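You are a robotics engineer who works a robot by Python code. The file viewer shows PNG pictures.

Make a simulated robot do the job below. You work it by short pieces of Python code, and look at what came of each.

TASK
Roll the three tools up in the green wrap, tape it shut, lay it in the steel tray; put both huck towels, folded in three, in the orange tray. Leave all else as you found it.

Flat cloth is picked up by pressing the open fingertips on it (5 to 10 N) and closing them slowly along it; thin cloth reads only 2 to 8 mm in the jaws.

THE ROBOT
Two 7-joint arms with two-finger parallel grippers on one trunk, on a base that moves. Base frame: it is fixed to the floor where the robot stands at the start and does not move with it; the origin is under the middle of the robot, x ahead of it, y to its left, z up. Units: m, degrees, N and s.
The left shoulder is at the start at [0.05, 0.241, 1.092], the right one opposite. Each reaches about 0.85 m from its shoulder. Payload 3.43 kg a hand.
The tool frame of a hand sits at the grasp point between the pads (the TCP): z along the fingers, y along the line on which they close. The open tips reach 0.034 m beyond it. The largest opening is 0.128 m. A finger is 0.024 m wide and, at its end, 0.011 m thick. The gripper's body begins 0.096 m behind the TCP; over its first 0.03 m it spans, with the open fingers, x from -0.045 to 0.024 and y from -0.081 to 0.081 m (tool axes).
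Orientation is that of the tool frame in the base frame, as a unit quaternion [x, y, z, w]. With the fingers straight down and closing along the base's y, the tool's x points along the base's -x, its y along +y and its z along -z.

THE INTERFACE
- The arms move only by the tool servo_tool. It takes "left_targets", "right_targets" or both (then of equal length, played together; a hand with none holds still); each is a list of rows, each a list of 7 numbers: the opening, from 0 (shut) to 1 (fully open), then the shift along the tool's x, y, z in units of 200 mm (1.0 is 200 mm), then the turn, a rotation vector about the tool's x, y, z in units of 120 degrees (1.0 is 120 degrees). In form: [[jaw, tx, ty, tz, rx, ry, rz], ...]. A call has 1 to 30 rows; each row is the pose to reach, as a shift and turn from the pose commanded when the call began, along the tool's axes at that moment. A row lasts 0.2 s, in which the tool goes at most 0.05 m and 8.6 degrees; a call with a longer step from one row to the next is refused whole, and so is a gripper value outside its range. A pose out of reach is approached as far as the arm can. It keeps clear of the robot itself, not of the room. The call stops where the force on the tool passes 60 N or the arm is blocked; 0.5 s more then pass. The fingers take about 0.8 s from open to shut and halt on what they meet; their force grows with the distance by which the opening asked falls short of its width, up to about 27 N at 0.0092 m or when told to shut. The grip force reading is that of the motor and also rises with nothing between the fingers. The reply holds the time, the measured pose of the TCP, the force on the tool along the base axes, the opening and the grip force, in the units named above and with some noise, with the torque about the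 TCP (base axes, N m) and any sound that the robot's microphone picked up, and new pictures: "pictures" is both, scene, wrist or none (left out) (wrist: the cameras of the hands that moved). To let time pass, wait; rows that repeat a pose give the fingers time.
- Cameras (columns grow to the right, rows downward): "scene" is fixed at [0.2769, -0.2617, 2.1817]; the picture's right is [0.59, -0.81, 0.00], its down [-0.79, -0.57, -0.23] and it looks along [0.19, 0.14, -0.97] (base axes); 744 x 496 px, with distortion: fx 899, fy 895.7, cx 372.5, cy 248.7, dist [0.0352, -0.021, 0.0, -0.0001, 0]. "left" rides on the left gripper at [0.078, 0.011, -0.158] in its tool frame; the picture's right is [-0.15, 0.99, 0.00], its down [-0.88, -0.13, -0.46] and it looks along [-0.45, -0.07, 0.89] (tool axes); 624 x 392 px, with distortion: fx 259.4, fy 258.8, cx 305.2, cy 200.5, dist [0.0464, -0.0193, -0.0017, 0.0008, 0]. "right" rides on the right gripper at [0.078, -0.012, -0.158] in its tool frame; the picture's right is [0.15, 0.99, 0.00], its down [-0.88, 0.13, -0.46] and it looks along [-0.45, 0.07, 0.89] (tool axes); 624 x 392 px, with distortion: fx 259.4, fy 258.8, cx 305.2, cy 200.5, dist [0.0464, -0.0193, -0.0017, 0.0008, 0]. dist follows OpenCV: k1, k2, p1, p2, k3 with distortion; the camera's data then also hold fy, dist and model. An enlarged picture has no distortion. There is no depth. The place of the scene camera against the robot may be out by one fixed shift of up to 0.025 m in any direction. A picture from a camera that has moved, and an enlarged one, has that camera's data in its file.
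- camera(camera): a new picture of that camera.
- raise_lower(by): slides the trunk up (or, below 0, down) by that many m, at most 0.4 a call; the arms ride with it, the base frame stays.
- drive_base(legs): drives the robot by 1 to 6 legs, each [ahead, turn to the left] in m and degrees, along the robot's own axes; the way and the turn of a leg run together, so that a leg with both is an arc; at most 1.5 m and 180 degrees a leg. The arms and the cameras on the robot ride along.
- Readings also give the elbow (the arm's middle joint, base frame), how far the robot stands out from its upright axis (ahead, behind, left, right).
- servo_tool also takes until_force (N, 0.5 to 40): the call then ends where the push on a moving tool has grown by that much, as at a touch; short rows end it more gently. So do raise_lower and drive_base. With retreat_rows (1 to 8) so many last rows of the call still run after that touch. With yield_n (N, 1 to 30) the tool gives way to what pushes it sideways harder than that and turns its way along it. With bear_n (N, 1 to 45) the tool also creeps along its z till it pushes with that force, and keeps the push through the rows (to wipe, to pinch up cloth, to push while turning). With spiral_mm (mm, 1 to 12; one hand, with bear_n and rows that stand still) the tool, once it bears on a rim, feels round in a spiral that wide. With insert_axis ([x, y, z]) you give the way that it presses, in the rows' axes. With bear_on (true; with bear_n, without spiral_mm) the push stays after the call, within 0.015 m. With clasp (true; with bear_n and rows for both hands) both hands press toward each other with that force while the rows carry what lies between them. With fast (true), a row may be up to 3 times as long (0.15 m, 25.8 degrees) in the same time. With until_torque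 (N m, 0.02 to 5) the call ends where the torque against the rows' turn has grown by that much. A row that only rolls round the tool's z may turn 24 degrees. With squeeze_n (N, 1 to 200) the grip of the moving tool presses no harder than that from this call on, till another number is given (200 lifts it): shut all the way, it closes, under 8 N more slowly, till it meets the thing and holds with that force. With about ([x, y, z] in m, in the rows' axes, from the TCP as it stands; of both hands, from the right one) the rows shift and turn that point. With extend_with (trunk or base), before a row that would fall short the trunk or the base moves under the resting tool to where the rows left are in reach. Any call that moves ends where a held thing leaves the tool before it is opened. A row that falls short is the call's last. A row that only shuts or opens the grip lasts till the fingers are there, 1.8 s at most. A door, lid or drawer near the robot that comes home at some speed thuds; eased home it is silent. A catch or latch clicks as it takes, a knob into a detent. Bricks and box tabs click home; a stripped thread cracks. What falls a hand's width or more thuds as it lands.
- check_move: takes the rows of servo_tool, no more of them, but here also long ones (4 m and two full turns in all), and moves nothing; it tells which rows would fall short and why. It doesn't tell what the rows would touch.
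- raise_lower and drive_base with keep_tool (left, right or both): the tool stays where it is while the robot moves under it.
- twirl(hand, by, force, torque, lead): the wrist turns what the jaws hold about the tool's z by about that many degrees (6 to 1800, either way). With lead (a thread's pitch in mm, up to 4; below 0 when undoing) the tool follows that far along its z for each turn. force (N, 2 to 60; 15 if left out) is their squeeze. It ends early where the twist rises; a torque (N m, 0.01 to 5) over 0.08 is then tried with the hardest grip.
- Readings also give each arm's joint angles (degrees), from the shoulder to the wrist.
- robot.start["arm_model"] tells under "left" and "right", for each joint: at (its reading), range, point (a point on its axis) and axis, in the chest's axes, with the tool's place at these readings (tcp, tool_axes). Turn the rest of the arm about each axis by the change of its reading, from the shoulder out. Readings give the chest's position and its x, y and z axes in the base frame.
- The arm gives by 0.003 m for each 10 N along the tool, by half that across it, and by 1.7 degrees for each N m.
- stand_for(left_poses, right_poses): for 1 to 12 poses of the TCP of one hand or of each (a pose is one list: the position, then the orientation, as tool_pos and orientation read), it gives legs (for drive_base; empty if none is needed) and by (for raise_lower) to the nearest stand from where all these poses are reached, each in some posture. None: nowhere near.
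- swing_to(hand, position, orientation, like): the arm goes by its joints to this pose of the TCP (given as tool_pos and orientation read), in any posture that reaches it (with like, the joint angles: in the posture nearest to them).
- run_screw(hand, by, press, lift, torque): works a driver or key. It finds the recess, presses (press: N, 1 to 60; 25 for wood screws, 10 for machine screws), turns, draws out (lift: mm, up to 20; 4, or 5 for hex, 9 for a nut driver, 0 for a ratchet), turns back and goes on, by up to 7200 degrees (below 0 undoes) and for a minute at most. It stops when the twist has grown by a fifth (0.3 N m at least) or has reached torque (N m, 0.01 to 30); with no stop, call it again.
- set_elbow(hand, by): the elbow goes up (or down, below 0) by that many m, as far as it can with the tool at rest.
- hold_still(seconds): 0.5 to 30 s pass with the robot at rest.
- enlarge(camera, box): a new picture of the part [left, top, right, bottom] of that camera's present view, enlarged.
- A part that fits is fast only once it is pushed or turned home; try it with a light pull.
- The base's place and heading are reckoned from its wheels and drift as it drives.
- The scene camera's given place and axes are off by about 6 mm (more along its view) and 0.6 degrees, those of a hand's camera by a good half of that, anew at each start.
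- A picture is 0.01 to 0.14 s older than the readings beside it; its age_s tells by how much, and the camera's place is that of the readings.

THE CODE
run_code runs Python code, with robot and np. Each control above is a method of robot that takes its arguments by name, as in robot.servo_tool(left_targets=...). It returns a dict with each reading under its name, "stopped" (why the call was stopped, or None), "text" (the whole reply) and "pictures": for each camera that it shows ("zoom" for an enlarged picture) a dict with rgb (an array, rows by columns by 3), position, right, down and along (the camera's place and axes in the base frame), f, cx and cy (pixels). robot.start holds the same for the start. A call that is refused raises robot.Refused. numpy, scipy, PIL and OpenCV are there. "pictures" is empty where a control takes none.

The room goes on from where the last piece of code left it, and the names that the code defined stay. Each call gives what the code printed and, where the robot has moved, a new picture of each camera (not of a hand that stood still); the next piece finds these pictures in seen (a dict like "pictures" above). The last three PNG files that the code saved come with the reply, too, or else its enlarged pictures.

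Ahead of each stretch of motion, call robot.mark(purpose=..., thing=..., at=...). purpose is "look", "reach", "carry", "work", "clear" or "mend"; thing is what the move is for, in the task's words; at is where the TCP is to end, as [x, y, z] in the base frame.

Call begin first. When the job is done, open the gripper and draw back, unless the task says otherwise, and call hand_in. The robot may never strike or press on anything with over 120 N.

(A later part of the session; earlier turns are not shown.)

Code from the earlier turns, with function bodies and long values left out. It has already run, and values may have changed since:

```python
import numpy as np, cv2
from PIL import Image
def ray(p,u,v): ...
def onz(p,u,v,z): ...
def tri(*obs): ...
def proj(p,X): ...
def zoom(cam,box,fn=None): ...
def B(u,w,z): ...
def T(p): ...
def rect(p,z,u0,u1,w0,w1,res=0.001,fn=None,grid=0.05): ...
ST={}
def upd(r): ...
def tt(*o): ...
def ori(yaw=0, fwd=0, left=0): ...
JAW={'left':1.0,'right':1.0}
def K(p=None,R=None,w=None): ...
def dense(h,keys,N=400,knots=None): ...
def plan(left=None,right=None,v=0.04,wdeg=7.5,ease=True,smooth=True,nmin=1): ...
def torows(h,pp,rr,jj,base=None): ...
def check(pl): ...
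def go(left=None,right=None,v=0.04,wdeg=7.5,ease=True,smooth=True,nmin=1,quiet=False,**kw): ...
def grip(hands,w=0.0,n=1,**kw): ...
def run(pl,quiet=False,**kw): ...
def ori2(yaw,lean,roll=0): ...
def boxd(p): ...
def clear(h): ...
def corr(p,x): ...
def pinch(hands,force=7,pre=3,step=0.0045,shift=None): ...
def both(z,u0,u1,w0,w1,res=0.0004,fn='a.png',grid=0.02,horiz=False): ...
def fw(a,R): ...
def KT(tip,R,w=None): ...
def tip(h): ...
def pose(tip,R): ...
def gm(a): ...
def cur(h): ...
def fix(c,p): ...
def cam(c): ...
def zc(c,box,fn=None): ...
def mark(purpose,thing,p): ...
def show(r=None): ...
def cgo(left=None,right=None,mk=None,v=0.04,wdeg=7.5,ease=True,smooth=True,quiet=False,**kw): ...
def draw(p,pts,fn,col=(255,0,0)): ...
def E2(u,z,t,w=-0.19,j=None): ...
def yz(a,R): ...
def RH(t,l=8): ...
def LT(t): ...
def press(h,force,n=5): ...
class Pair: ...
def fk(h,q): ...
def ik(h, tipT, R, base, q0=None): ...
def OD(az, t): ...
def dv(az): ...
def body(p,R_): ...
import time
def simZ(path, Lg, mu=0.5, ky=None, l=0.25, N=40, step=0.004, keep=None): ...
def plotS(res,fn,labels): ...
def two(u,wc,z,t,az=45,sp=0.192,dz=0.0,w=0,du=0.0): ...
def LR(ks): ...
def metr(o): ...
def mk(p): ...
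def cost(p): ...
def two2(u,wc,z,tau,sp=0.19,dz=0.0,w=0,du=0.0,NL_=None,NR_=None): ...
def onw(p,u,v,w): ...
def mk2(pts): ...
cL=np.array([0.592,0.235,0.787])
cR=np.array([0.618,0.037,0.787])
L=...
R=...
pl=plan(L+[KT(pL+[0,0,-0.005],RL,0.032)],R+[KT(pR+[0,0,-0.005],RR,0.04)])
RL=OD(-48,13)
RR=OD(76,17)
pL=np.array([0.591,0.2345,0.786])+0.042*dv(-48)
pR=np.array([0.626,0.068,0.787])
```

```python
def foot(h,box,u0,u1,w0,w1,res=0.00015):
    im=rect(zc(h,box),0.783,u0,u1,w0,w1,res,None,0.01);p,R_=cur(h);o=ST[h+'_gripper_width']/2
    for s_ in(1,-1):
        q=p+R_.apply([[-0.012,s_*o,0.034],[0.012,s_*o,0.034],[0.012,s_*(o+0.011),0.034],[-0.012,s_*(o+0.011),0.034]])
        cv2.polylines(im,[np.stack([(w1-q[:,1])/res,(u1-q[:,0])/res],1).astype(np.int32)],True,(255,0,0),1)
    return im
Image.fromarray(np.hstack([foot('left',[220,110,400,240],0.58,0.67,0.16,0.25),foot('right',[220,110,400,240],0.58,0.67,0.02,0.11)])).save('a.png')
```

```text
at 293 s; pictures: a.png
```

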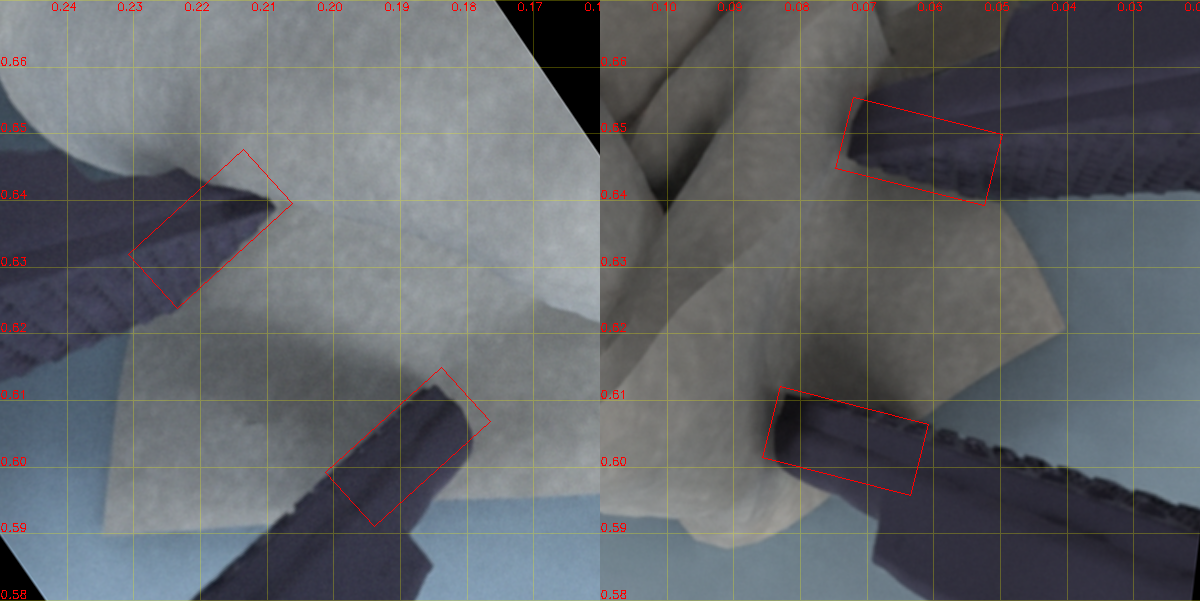

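```python
RR=OD(76,14)
pR2=pR+0.008*dv(80)
cgo(None,[KT(pR+0.005*dv(80)+[0,0,0.006],RR,0.034),KT(pR2+[0,0,-0.0005],RR,0.034)],mk=('reach','white huck towel'),v=0.008,wdeg=4)
clear('right')
Image.fromarray(foot('right',[220,110,400,240],0.58,0.67,0.02,0.11)).save('a.png')
```

```text
left tip=[0.6189 0.2038 0.786 ] x=[ 0.66 -0.72  0.22] z=[ 0.15 -0.17 -0.97] w=0.0331 ff=0.0 F=[-0.8  0.4  1.8] J=[67.8, 41.9, -84.8, 68.8, -94.3, 64.4, -34.9] elbow=[0.3  0.31 1.13]
right tip=[0.6275 0.0755 0.7866] x=[0.23 0.94 0.24] z=[ 0.06  0.23 -0.97] w=0.0338 ff=0.1 F=[-1.6  2.   1. ] J=[75.1, -17.4, -106.2, 31.9, -84.1, 58.5, -14.7] elbow=[ 0.47 -0.23  1.14]
t=294.6 stopped=None chest=[ 0.1212 -0.1742  1.2213]
right wrist [0.6123 0.0135 1.0489] forearm axis to shelf 0.071 camera to shelf 0.130
at 295 s; pictures: scene, right, a.png
```

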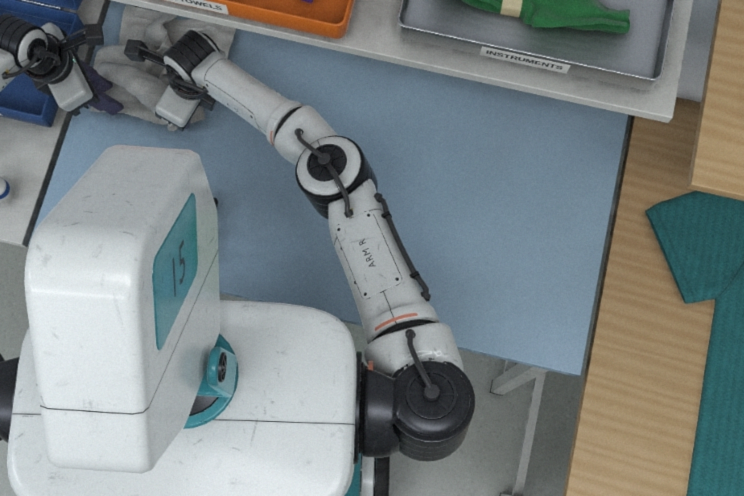

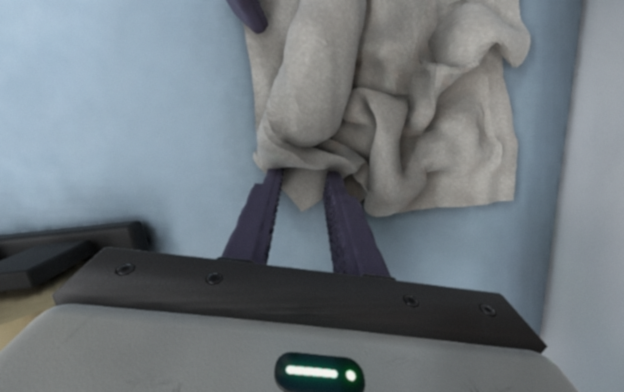

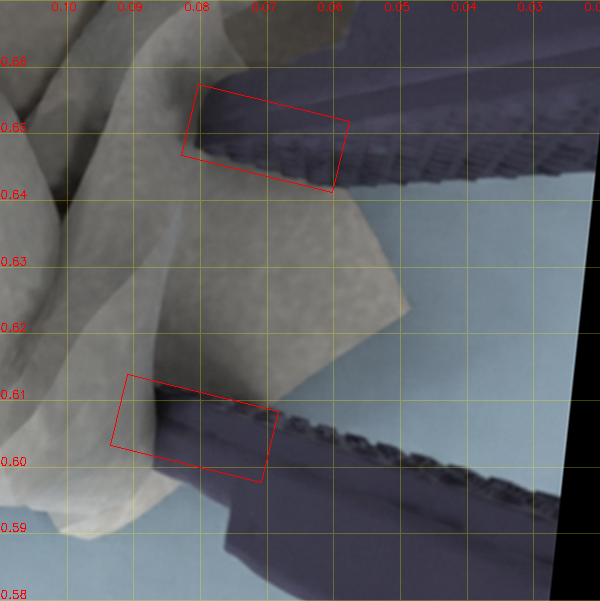

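```python
mark('work','white huck towel',cur('right')[0])
pinch(['left','right'],force=6,pre=2,step=0.0057)
zc('left',[220,110,400,230],'a.png');zc('right',[220,110,400,230],'b.png')
```

```text
left tip=[0.6204 0.2024 0.784 ] x=[ 0.65 -0.72  0.23] z=[ 0.16 -0.16 -0.97] w=0.0022 ff=27.2 F=[-1.8 -0.6  5.7] J=[67.5, 41.7, -84.8, 68.7, -94.8, 63.7, -34.7] elbow=[0.3  0.31 1.13]
right tip=[0.6286 0.0773 0.7849] x=[0.23 0.94 0.24] z=[ 0.06  0.24 -0.97] w=0.0065 ff=3.5 F=[-2.5  0.3  6.1] J=[74.6, -18.1, -106.0, 30.2, -84.0, 58.2, -15.6] elbow=[ 0.47 -0.23  1.14]
t=307.3 stopped=None chest=[ 0.1204 -0.1746  1.2213]
at 307 s; pictures: scene, right, left, a.png, b.png
```

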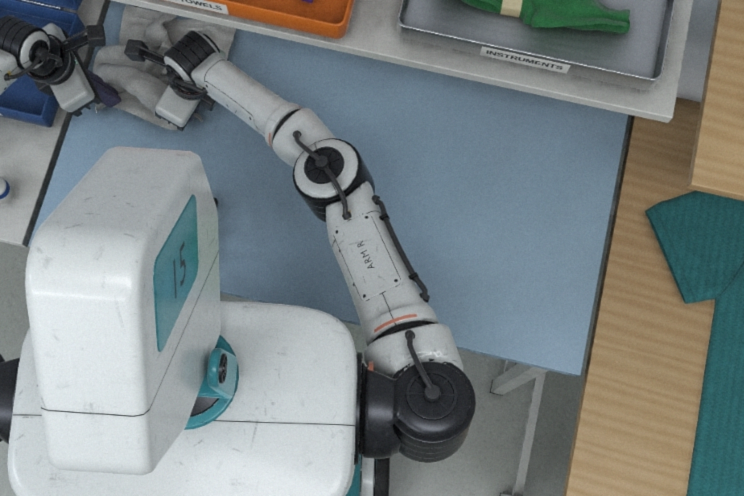

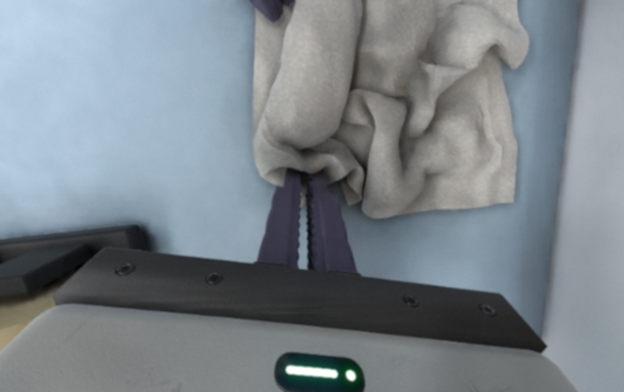

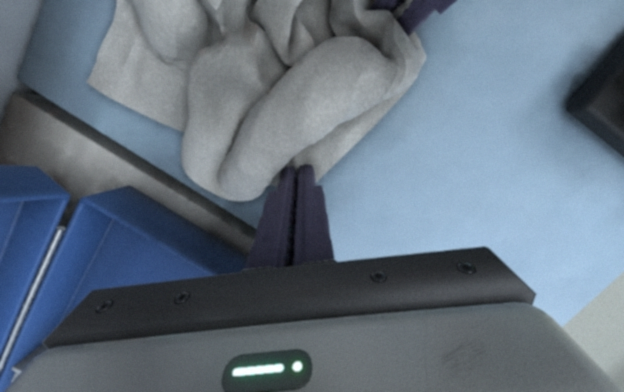

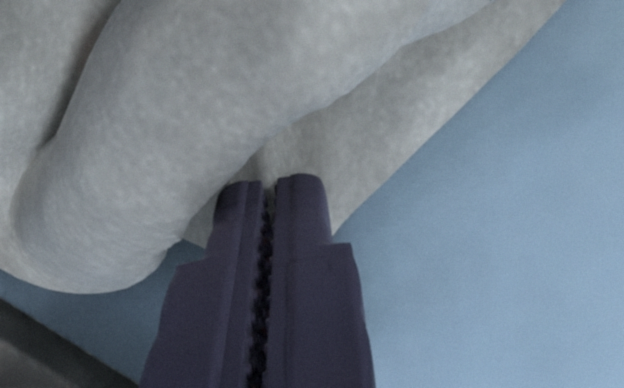

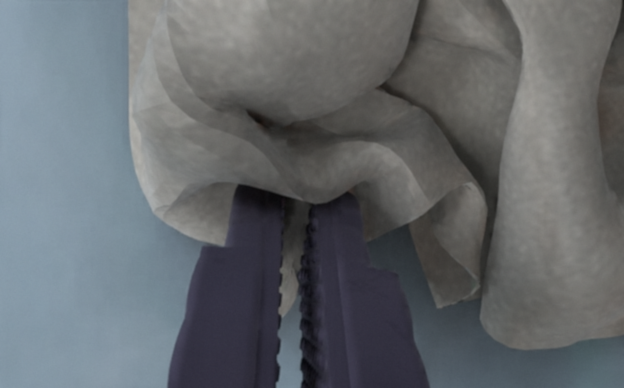

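```python
r=grip('right',0.0,n=2,squeeze_n=200);show()
zc('right',[220,110,400,230],'b.png')
```

```text
left tip=[0.6204 0.2024 0.784 ] x=[ 0.65 -0.72  0.23] z=[ 0.16 -0.16 -0.97] w=0.0022 ff=26.1 F=[-1.8 -0.6  5.8] J=[67.5, 41.7, -84.8, 68.7, -94.8, 63.7, -34.7] elbow=[0.3  0.31 1.13]
right tip=[0.6286 0.0773 0.7849] x=[0.23 0.94 0.24] z=[ 0.06  0.24 -0.97] w=0.0065 ff=2.9 F=[-2.5  0.3  6.1] J=[74.6, -18.1, -106.0, 30.2, -84.0, 58.2, -15.6] elbow=[ 0.47 -0.23  1.14]
t=307.8 stopped=None chest=[ 0.1204 -0.1746  1.2213]
at 308 s; pictures: scene, b.png
```

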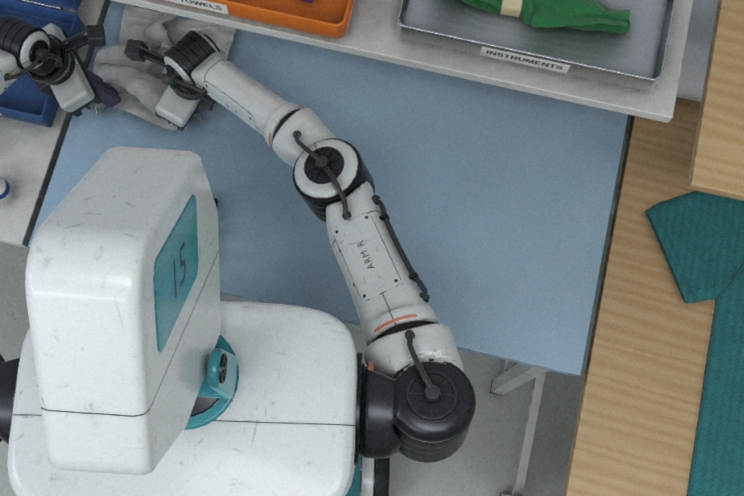

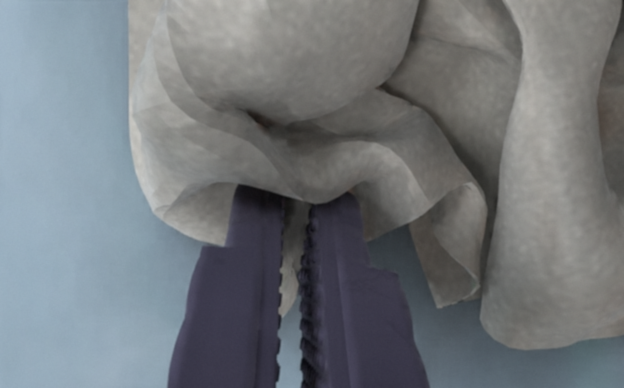

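```python
print(r['text'])
r=upd(robot.servo_tool(right_targets=[[0,0,0,0,0,0,0]]*3,squeeze_n=26));print(r['text'])
```

```text
time: 307.8
left_tool_pos: [0.4968, 0.4251, 0.8171]
left_orientation: [0.968, -0.222, 0.112, 0.023]
left_force: [-1.5, -1.2, 5.8]
left_mean force: [-1.44, -1.23, 5.86]
left_torque: [0.11, -0.17, 0.14]
left_gripper_width: 0.0022
left_finger_force: 26.1
left_joint angles: [67.5, 41.7, -84.8, 68.7, -94.8, 63.7, -34.7]
left_elbow: [0.164, 0.397, 1.129]
right_tool_pos: [0.5595, 0.3008, 0.8179]
right_orientation: [0.651, 0.749, 0.08, -0.093]
right_force: [-2.4, -0.6, 6.1]
right_mean force: [-2.44, -0.63, 6.07]
right_torque: [-0.16, -0.31, -0.04]
right_gripper_width: 0.0065
right_finger_force: 2.9
right_joint angles: [74.6, -18.1, -106.0, 30.2, -84.0, 58.2, -15.6]
right_elbow: [0.519, -0.037, 1.139]
right joints allow a turn about the tool's z of: [180.0, -150.0]
trunk travel left (down, up): [-0.393, 0.008]
robot x, y, heading: [0.1828, -0.1158, 34.1]
stands out: [0.62, 0.28, 0.5, 0.3]
chest position: [0.177, -0.1168, 1.2213]
chest axes: [[0.8277, 0.5611, 0.001], [-0.5611, 0.8277, 0.0003], [-0.0006, -0.0008, 1.0]]
time: 308.5
left_tool_pos: [0.4968, 0.4251, 0.8171]
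left_orientation: [0.968, -0.222, 0.112, 0.023]
left_force: [-1.4, -1.3, 5.9]
left_mean force: [-1.43, -1.22, 5.85]
left_torque: [0.14, -0.14, 0.15]
left_gripper_width: 0.0022
left_finger_force: 26.5
left_joint angles: [67.5, 41.7, -84.8, 68.7, -94.8, 63.7, -34.7]
left_elbow: [0.164, 0.397, 1.129]
right_tool_pos: [0.5595, 0.3008, 0.8179]
right_orientation: [0.651, 0.749, 0.08, -0.093]
right_force: [-2.4, -0.6, 6.1]
right_mean force: [-2.44, -0.61, 6.08]
right_torque: [-0.14, -0.3, -0.06]
right_gripper_width: 0.0065
right_finger_force: 3.5
right_joint angles: [74.6, -18.1, -106.0, 30.2, -84.0, 58.2, -15.6]
right_elbow: [0.519, -0.037, 1.139]
right joints allow a turn about the tool's z of: [180.0, -150.0]
trunk travel left (down, up): [-0.393, 0.008]
robot x, y, heading: [0.1828, -0.1158, 34.1]
stands out: [0.62, 0.28, 0.5, 0.3]
chest position: [0.177, -0.1168, 1.2213]
chest axes: [[0.8277, 0.5611, 0.001], [-0.5611, 0.8277, 0.0003], [-0.0006, -0.0008, 1.0]]
at 309 s; pictures: scene
```

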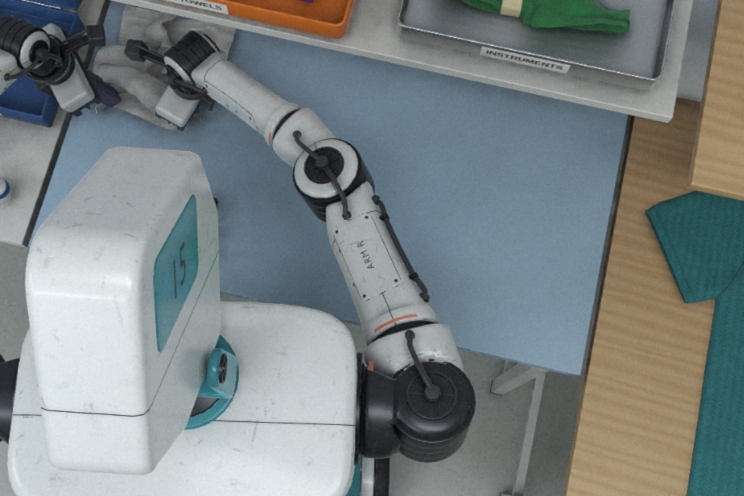

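```python
mark('mend','white huck towel',cur('right')[0])
r=upd(robot.servo_tool(right_targets=[[0.014/0.128,0,0,0,0,0,0],[0,0,0,0,0,0,0],[0,0,0,0,0,0,0]],squeeze_n=200));JAW['right']=0.0;show()
zc('right',[220,110,400,230],'b.png')
```

```text
left tip=[0.6205 0.2025 0.784 ] x=[ 0.65 -0.72  0.23] z=[ 0.16 -0.16 -0.97] w=0.0022 ff=27.1 F=[-2.  -0.6  6.3] J=[67.5, 41.7, -84.8, 68.7, -94.8, 63.8, -34.7] elbow=[0.3  0.31 1.13]
right tip=[0.6288 0.0774 0.7858] x=[0.23 0.94 0.24] z=[ 0.05  0.24 -0.97] w=0.0018 ff=27.2 F=[-0.5  2.2  1.8] J=[74.6, -18.1, -105.8, 30.1, -83.8, 58.4, -15.8] elbow=[ 0.47 -0.23  1.14]
t=311.4 stopped=None chest=[ 0.1207 -0.1744  1.2213]
at 311 s; pictures: scene, right, b.png
```

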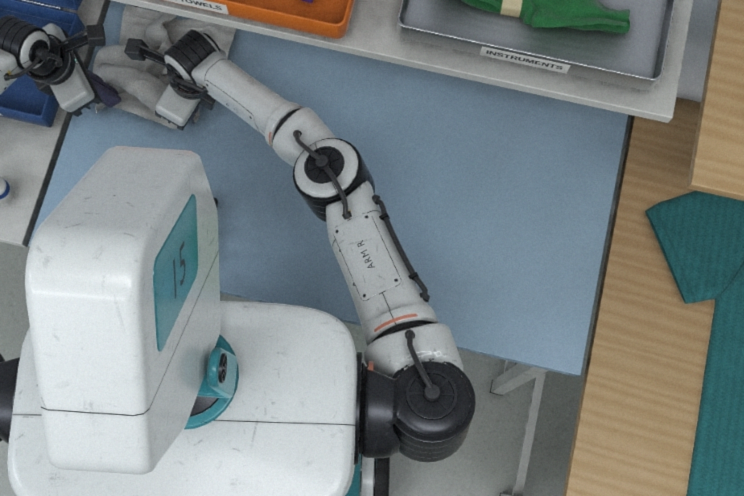

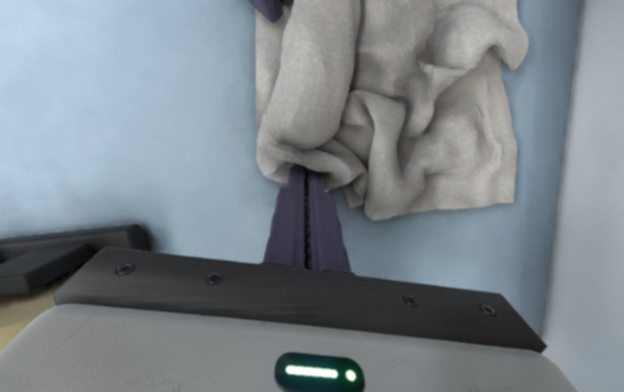

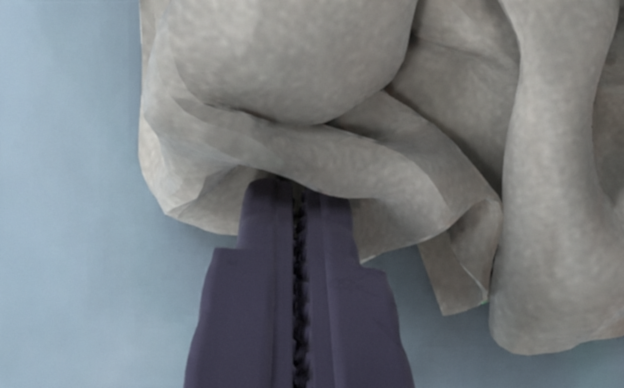

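```python
NL,NR=OD(-54,11),OD(54,9)
L=[KT((0.606,0.203,0.808),fw(8,OD(-48,13)),0),KT((0.56,0.205,0.885),fw(16,NL),0),KT((0.535,0.185,1.04),fw(20,NL),0),KT((0.525,0.145,1.18),fw(22,NL),0)]
R=[KT((0.61,0.066,0.808),fw(12,OD(70,15)),0),KT((0.56,0.04,0.885),fw(19,OD(59,13)),0),KT((0.535,0.007,1.04),fw(21,NR),0),KT((0.525,-0.037,1.18),fw(22,NR),0)]
pl=plan(L,R,v=0.03);c=check(pl)
for h in pl:
    print(h,np.round([min(boxd(q) for q in body(p,R_)) for p,R_ in zip(pl[h][0],pl[h][1])],3))
    print('  wrist',np.round([boxd(p+R_.apply([0,0,-0.236])) for p,R_ in zip(pl[h][0],pl[h][1])],3))
if 'every row' in c['text']:
    cgo(L,R,mk=('carry','white huck towel'),v=0.03)
    time.sleep(1.5)
    zs=zc('scene',[40,0,320,190],'a.png');zl=zc('left',[200,0,520,260],'b.png');zr=zc('right',[100,0,420,260],'c.png')
```

```text
rows 18 check: every row is in reach
left [0.096 0.106 0.089 0.072 0.064 0.068 0.074 0.072 0.067 0.071 0.076 0.08
 0.088 0.102 0.102 0.104 0.105 0.105]
  wrist [0.096 0.109 0.122 0.137 0.155 0.172 0.181 0.19  0.198 0.208 0.22  0.234
 0.249 0.265 0.282 0.301 0.315 0.323]
right [0.081 0.103 0.092 0.083 0.081 0.086 0.08  0.075 0.069 0.073 0.076 0.08
 0.087 0.101 0.102 0.104 0.105 0.105]
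  wrist [0.081 0.103 0.125 0.144 0.166 0.185 0.192 0.198 0.204 0.211 0.222 0.234
 0.249 0.265 0.282 0.3   0.315 0.322]
left tip=[0.5258 0.1403 1.1771] x=[ 0.46 -0.79  0.41] z=[ 0.47 -0.18 -0.87] w=0.0022 ff=26.8 F=[ -0.7 -13.2  -0.1] J=[99.9, 62.1, -63.2, 115.0, -81.7, 92.3, -12.3] elbow=[0.22 0.37 1.26]
right tip=[ 0.521  -0.0301  1.1766] x=[0.47 0.8  0.38] z=[ 0.46  0.14 -0.88] w=0.0018 ff=27.5 F=[-2.1 15.   0.3] J=[127.1, 6.6, -89.1, 99.9, -81.5, 87.8, 50.7] elbow=[ 0.47 -0.36  1.41]
t=315.4 stopped=None chest=[ 0.1212 -0.1741  1.2209]
at 318 s; pictures: scene, right, left, a.png, b.png, c.png
```

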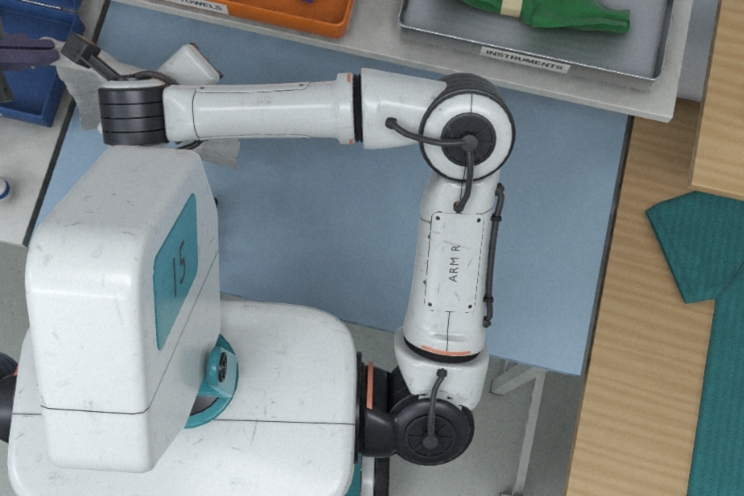

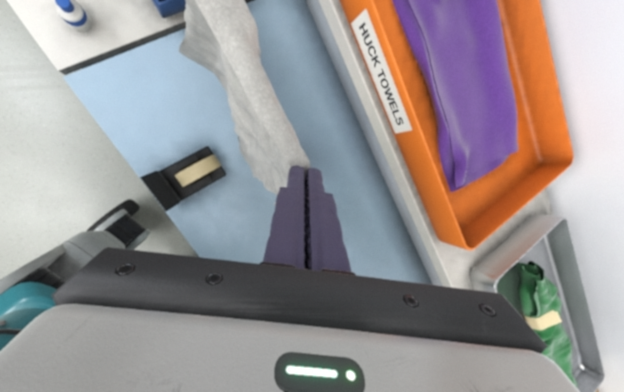

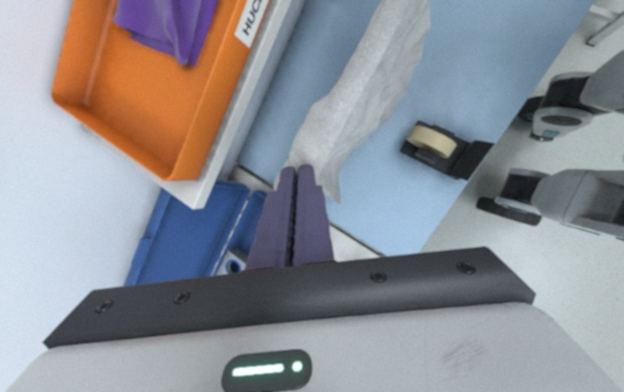

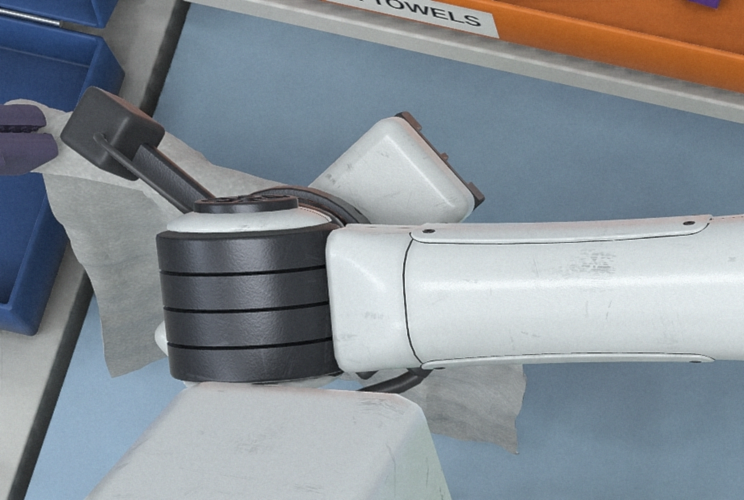

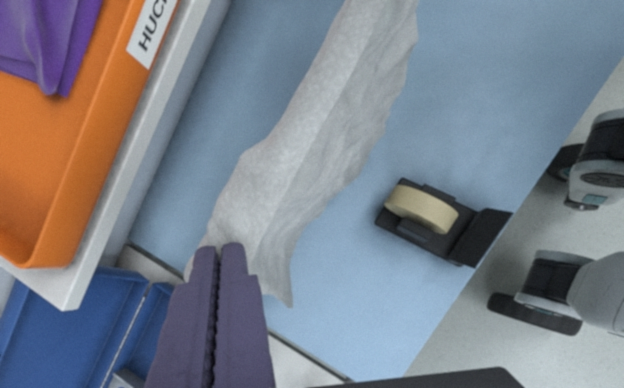

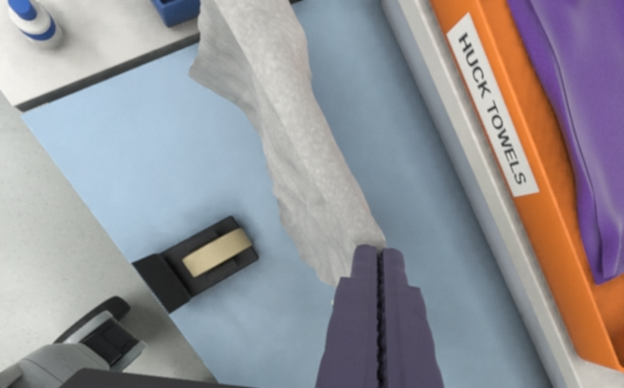

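```python
zs=zc('scene',[40,0,320,190]);zl=zc('left',[200,0,520,260],'b.png');zr=zc('right',[100,0,420,260],'c.png')
print('BL',tt((zs,108,378),(zr,190,75),(zl,291,308)))
print('BR',tt((zs,517,452),(zr,333,302)),tt((zs,517,452),(zl,418,35)))
zl2=zc('left',[340,0,460,140],'a.png');zr2=zc('right',[200,90,330,210],'b.png');zs2=zc('scene',[170,115,260,185],'c.png')
```

```text
BL (array([0.5263, 0.2116, 0.8345]), [0.0065, 0.0079, 0.0041])
BR (array([ 0.5074, -0.0738,  0.9868]), [0.0138, 0.0138]) (array([ 0.511 , -0.0734,  0.9929]), [0.0185, 0.0185])
at 319 s; pictures: a.png, b.png, c.png
```

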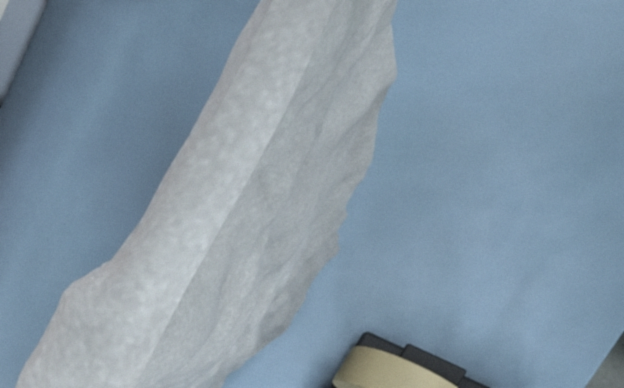

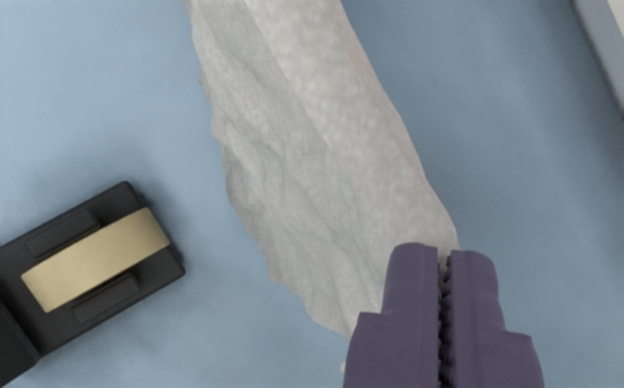

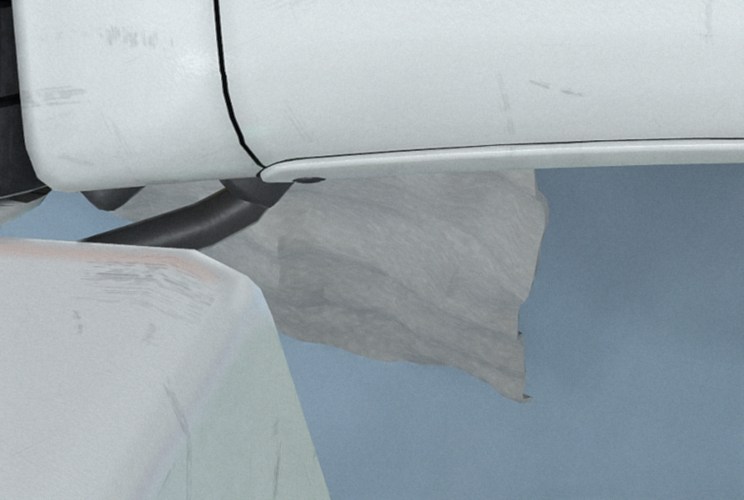

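```python
for z_ in (0.82,0.84,0.86,0.88,0.90,0.92):
    a=onz(zs2,525,402,z_);b=onz(zs,108,378,z_)
    print(z_,T(a),np.round(proj(zl2,[a])),np.round(proj(zr2,[a])),'|',T(b),np.round(proj(zl,[b])),np.round(proj(zr,[b])))
```

```text
0.82 [ 0.5417 -0.0338  0.82  ] [[317. 262.]] [[275. 263.]] | [0.5244 0.2206 0.82  ] [[288. 314.]] [[180.  76.]]
0.84 [ 0.5361 -0.0383  0.84  ] [[329. 250.]] [[277. 274.]] | [0.519  0.2123 0.84  ] [[292. 313.]] [[177.  78.]]
0.86 [ 0.5304 -0.0428  0.86  ] [[341. 237.]] [[278. 285.]] | [0.5137 0.2041 0.86  ] [[295. 312.]] [[175.  80.]]
0.88 [ 0.5248 -0.0474  0.88  ] [[355. 223.]] [[279. 298.]] | [0.5083 0.1958 0.88  ] [[299. 310.]] [[172.  82.]]
0.9 [ 0.5192 -0.0519  0.9   ] [[370. 207.]] [[281. 311.]] | [0.5029 0.1876 0.9   ] [[303. 308.]] [[170.  84.]]
0.92 [ 0.5136 -0.0564  0.92  ] [[387. 190.]] [[283. 325.]] | [0.4976 0.1793 0.92  ] [[308. 306.]] [[167.  86.]]
at 319 s; pictures: none, as the robot has not moved
```

```python
ks=[two2(0.525,0.05,1.21,24,sp=0.162),two2(0.535,-0.01,1.40,38,sp=0.159),two2(0.56,-0.04,1.54,50,sp=0.159)]
cgo(*LR(ks),mk=('carry','white huck towel'),v=0.035)
time.sleep(2.0)
zs=zc('scene',[40,0,360,213],'a.png');zl=zc('left',[240,0,560,290],'b.png');zr=zc('right',[60,0,380,290],'c.png')
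```

```text
left tip=[0.5628 0.0404 1.5383] x=[ 0.24 -0.8   0.55] z=[ 0.82 -0.13 -0.55] w=0.0022 ff=26.7 F=[-0.9  2.1 -1. ] J=[139.0, 27.1, -62.4, 71.7, -89.8, 99.8, -16.4] elbow=[0.27 0.23 1.44]
right tip=[ 0.5604 -0.1167  1.5413] x=[0.25 0.81 0.53] z=[ 0.82  0.11 -0.56] w=0.0018 ff=27.4 F=[-3.2  2.7 -0.8] J=[155.9, 5.2, -82.5, 59.2, -87.5, 105.4, 7.1] elbow=[ 0.34 -0.38  1.5 ]
t=322.5 stopped=None chest=[ 0.1214 -0.1742  1.221 ]
at 324 s; pictures: scene, right, left, a.png, b.png, c.png
```

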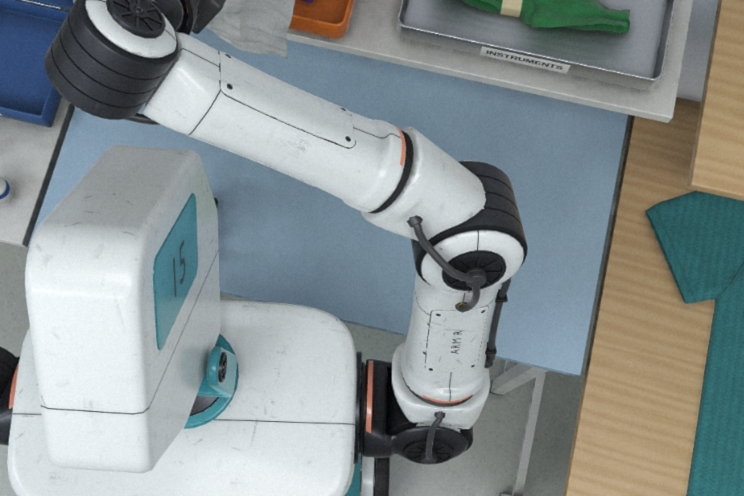

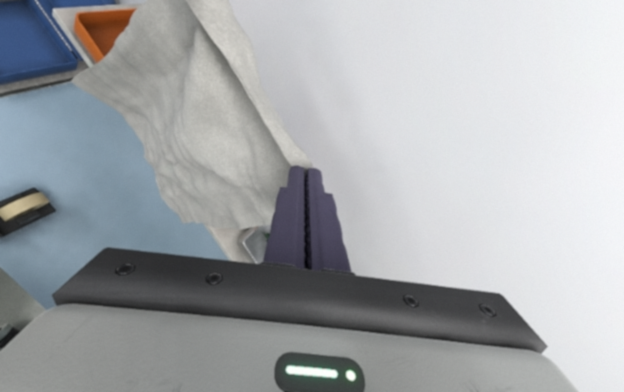

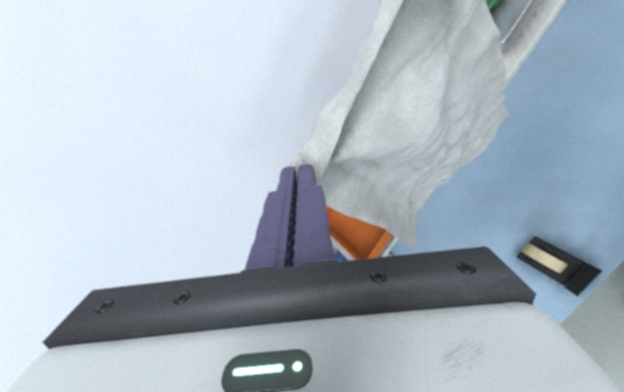

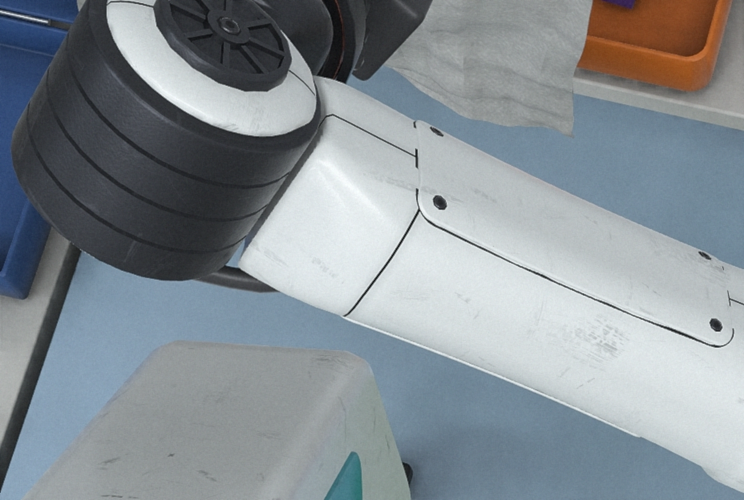

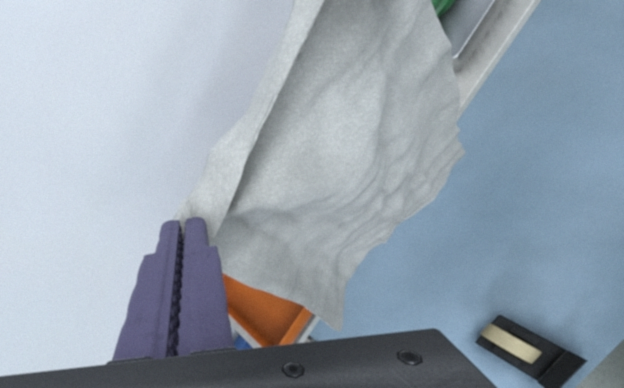

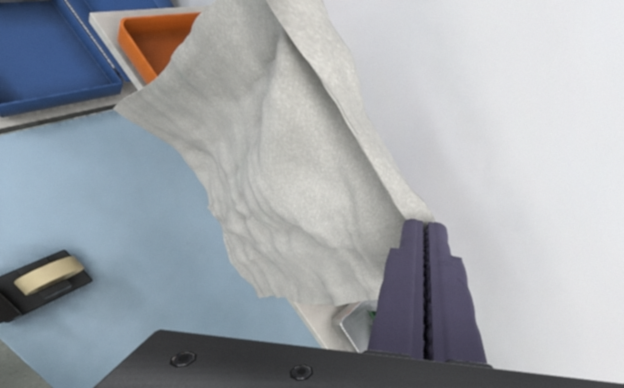

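```python
print('BL',tt((zl,340,330),(zr,114,109)))
print('BR',tt((zl,465,153),(zr,260,297)),tt((zl,465,153),(zr,260,297),(zs,572,137)))
print('notch',tt((zl,386,241),(zr,209,208)))
# left side edge: points in the left view matched along epipolar lines in the right view
def epi(pa,px,pb,zs_):
    return [np.round(proj(pb,[onz(pa,*px,z_)])[0]).tolist() for z_ in zs_]
zz=[1.2,1.25,1.3,1.35,1.4,1.45]
for px in [(303,304),(260,289),(225,274)]: print('Ledge',px,epi(zl,px,zr,zz),[np.round(T(onz(zl,*px,z_)),3).tolist() for z_ in zz])
for px in [(300,302),(340,305),(375,299)]: print('Redge',px,epi(zr,px,zl,zz),[np.round(T(onz(zr,*px,z_)),3).tolist() for z_ in zz])
```

```text
BL (array([0.5592, 0.0973, 1.2413]), [0.0001, 0.0001])
BR (array([ 0.579 , -0.1452,  1.2015]), [0.0015, 0.0015]) (array([ 0.5742, -0.1415,  1.2181]), [0.0026, 0.0012, 0.0017])
notch (array([ 0.5892, -0.0201,  1.2111]), [0.0009, 0.0009])
Ledge (303, 304) [[175.0, 98.0], [170.0, 93.0], [164.0, 85.0], [156.0, 76.0], [146.0, 63.0], [130.0, 43.0]] [[0.637, 0.11, 1.2], [0.613, 0.098, 1.25], [0.59, 0.086, 1.3], [0.567, 0.074, 1.35], [0.543, 0.062, 1.4], [0.52, 0.05, 1.45]]
Ledge (260, 289) [[219.0, 68.0], [215.0, 63.0], [210.0, 56.0], [203.0, 47.0], [194.0, 35.0], [180.0, 17.0]] [[0.711, 0.135, 1.2], [0.68, 0.12, 1.25], [0.649, 0.106, 1.3], [0.618, 0.091, 1.35], [0.587, 0.077, 1.4], [0.556, 0.062, 1.45]]
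Ledge (225, 274) [[259.0, 45.0], [256.0, 40.0], [251.0, 34.0], [245.0, 26.0], [237.0, 15.0], [225.0, -2.0]] [[0.789, 0.155, 1.2], [0.749, 0.139, 1.25], [0.71, 0.122, 1.3], [0.671, 0.105, 1.35], [0.632, 0.088, 1.4], [0.592, 0.072, 1.45]]
Redge (300, 302) [[448.0, 112.0], [451.0, 106.0], [456.0, 98.0], [462.0, 87.0], [471.0, 72.0], [483.0, 50.0]] [[0.622, -0.184, 1.2], [0.601, -0.172, 1.25], [0.58, -0.16, 1.3], [0.559, -0.148, 1.35], [0.538, -0.136, 1.4], [0.517, -0.124, 1.45]]
Redge (340, 305) [[430.0, 70.0], [433.0, 64.0], [437.0, 56.0], [443.0, 45.0], [451.0, 31.0], [462.0, 9.0]] [[0.672, -0.226, 1.2], [0.646, -0.21, 1.25], [0.62, -0.194, 1.3], [0.594, -0.177, 1.35], [0.567, -0.161, 1.4], [0.541, -0.145, 1.45]]
Redge (375, 299) [[401.0, 39.0], [404.0, 33.0], [408.0, 26.0], [413.0, 15.0], [419.0, 2.0], [429.0, -19.0]] [[0.733, -0.258, 1.2], [0.701, -0.239, 1.25], [0.668, -0.219, 1.3], [0.636, -0.2, 1.35], [0.603, -0.18, 1.4], [0.571, -0.161, 1.45]]
at 324 s; pictures: none, as the robot has not moved
```

```python
for tau in (50,54,58,62):
    ks=[two2(0.64,-0.02,1.545,tau,sp=0.158,dz=-0.012),two2(0.72,-0.005,1.53,tau,sp=0.157,dz=-0.018),two2(0.772,0.0,1.498,tau,sp=0.157,dz=-0.018)]
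    c=check(plan(*LR(ks),v=0.025))
    if 'every row' in c['text']: break
print(tau)
if 'every row' in c['text']:
    cgo(*LR(ks),mk=('carry','white huck towel'),v=0.025)
    time.sleep(2.0)
    zl=zc('left',[300,0,600,290],'b.png');zr=zc('right',[20,0,320,290],'a.png')
    both(1.175,0.60,0.86,-0.24,0.26,0.0006,'c.png',0.02)
```

```text
rows 11 check: right hand would fall short: row 7, 8, 9, 10, 11 (row 7: the arm would meet the robot's body; short by 0.007 m and 0.0 degrees; no clear posture reaches the last pose from here; it does with the base 0.1 m ahead and 0.0 to the left; it does with the tool turned by [8.0, -13.0, 1.0] degrees about the base axes; with extend_with the robot looks for a place from which the rows are in reach)
rows 11 check: every row is in reach
54
left tip=[0.7723 0.0782 1.489 ] x=[ 0.18 -0.79  0.58] z=[ 0.86 -0.16 -0.48] w=0.0022 ff=26.5 F=[-1.9  1.   0.9] J=[125.4, 14.5, -67.2, 41.0, -98.7, 75.8, -39.6] elbow=[0.35 0.18 1.4 ]
right tip=[ 0.7717 -0.079   1.5063] x=[0.22 0.8  0.56] z=[ 0.85  0.12 -0.51] w=0.0018 ff=27.2 F=[-3.7  4.5 -2.3] J=[138.2, -8.9, -90.6, 23.5, -98.3, 82.2, -14.0] elbow=[ 0.4  -0.29  1.45]
t=327.1 stopped=None chest=[ 0.1212 -0.174   1.221 ]
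at 329 s; pictures: scene, right, left, b.png, a.png, c.png
```

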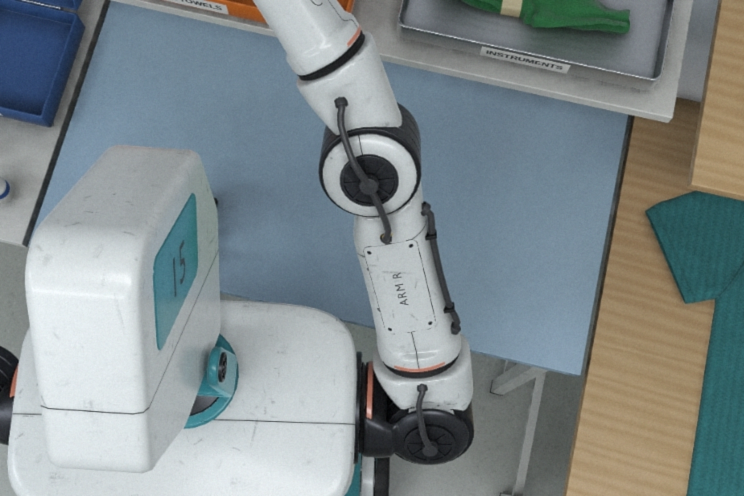

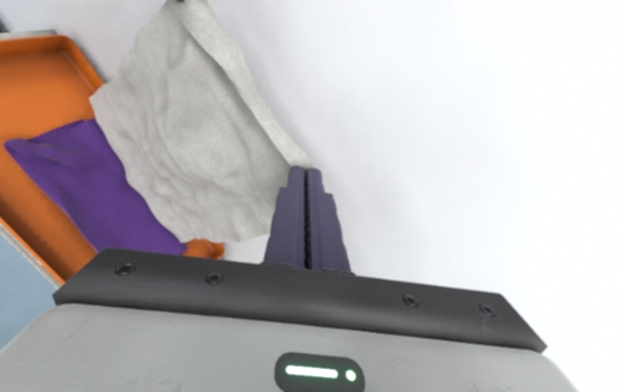

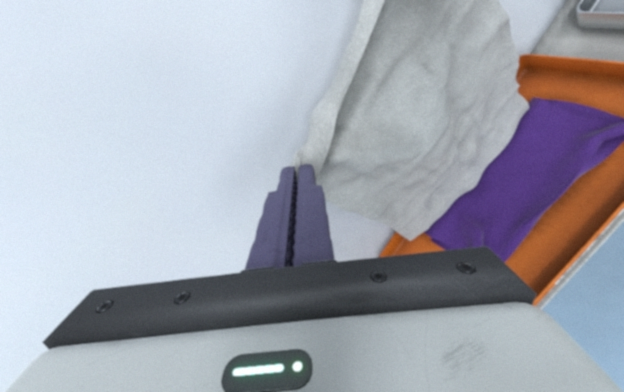

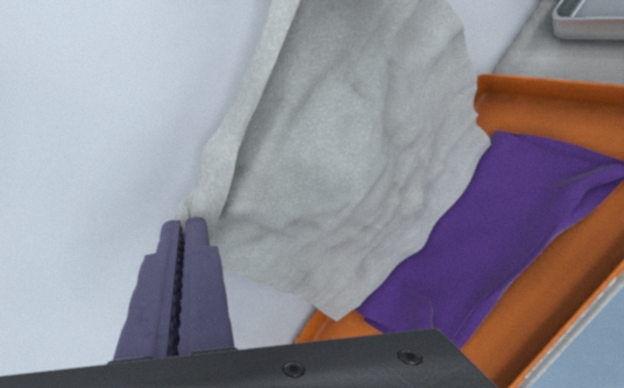

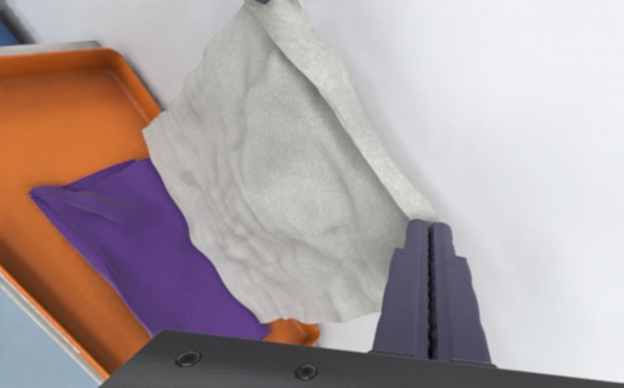

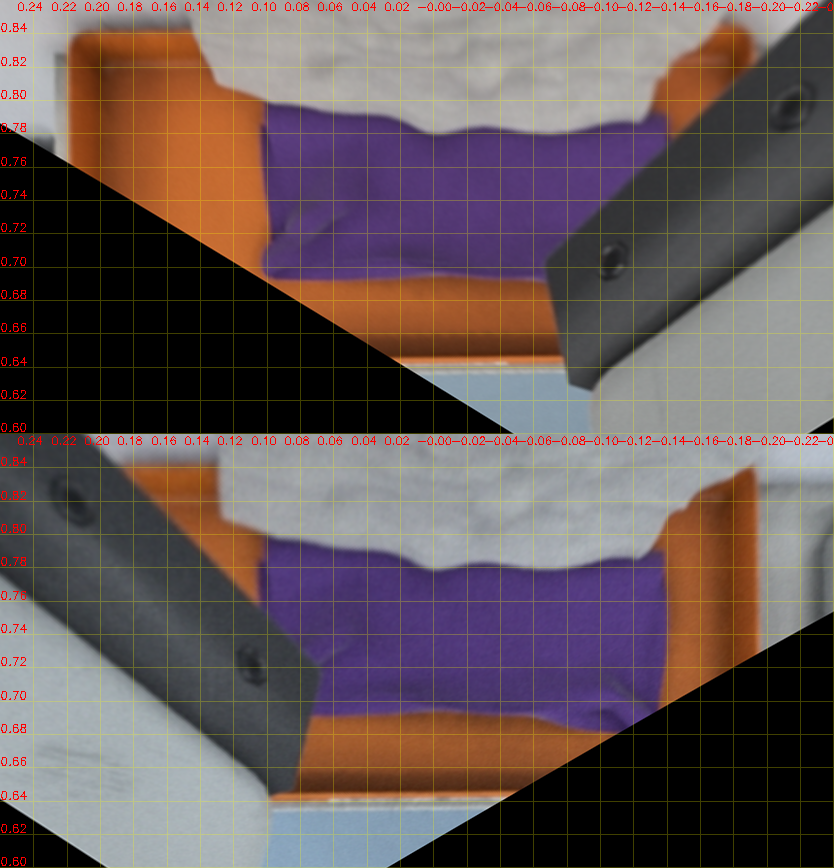

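```python
ks=[two2(0.783,-0.015,1.477,54,sp=0.157,dz=-0.02),two2(0.755,-0.016,1.466,50,sp=0.157,dz=-0.02),two2(0.722,-0.016,1.444,42,sp=0.157,dz=-0.02),two2(0.684,-0.016,1.385,28,sp=0.158,dz=-0.02)]
cgo(*LR(ks),mk=('work','white huck towel'),v=0.013,wdeg=4)
zl=zc('left',[200,0,560,260],'a.png');zr=zc('right',[60,0,420,260],'b.png')
both(1.165,0.60,0.86,-0.24,0.26,0.0006,'c.png',0.02)
```

```text
left tip=[0.6837 0.0624 1.3747] x=[ 0.42 -0.8   0.44] z=[ 0.56 -0.15 -0.81] w=0.0022 ff=27.0 F=[ 0.  -1.   0.4] J=[122.6, 19.3, -68.9, 54.4, -89.5, 98.3, -27.9] elbow=[0.34 0.21 1.39]
right tip=[ 0.6836 -0.0959  1.3957] x=[0.44 0.8  0.41] z=[ 0.54  0.13 -0.83] w=0.0018 ff=27.6 F=[-2.7  4.4  0.2] J=[135.2, 2.3, -85.2, 45.2, -85.2, 101.3, 0.3] elbow=[ 0.43 -0.35  1.44]
t=332.4 stopped=None chest=[ 0.1213 -0.1742  1.221 ]
at 333 s; pictures: scene, right, left, a.png, b.png, c.png
```

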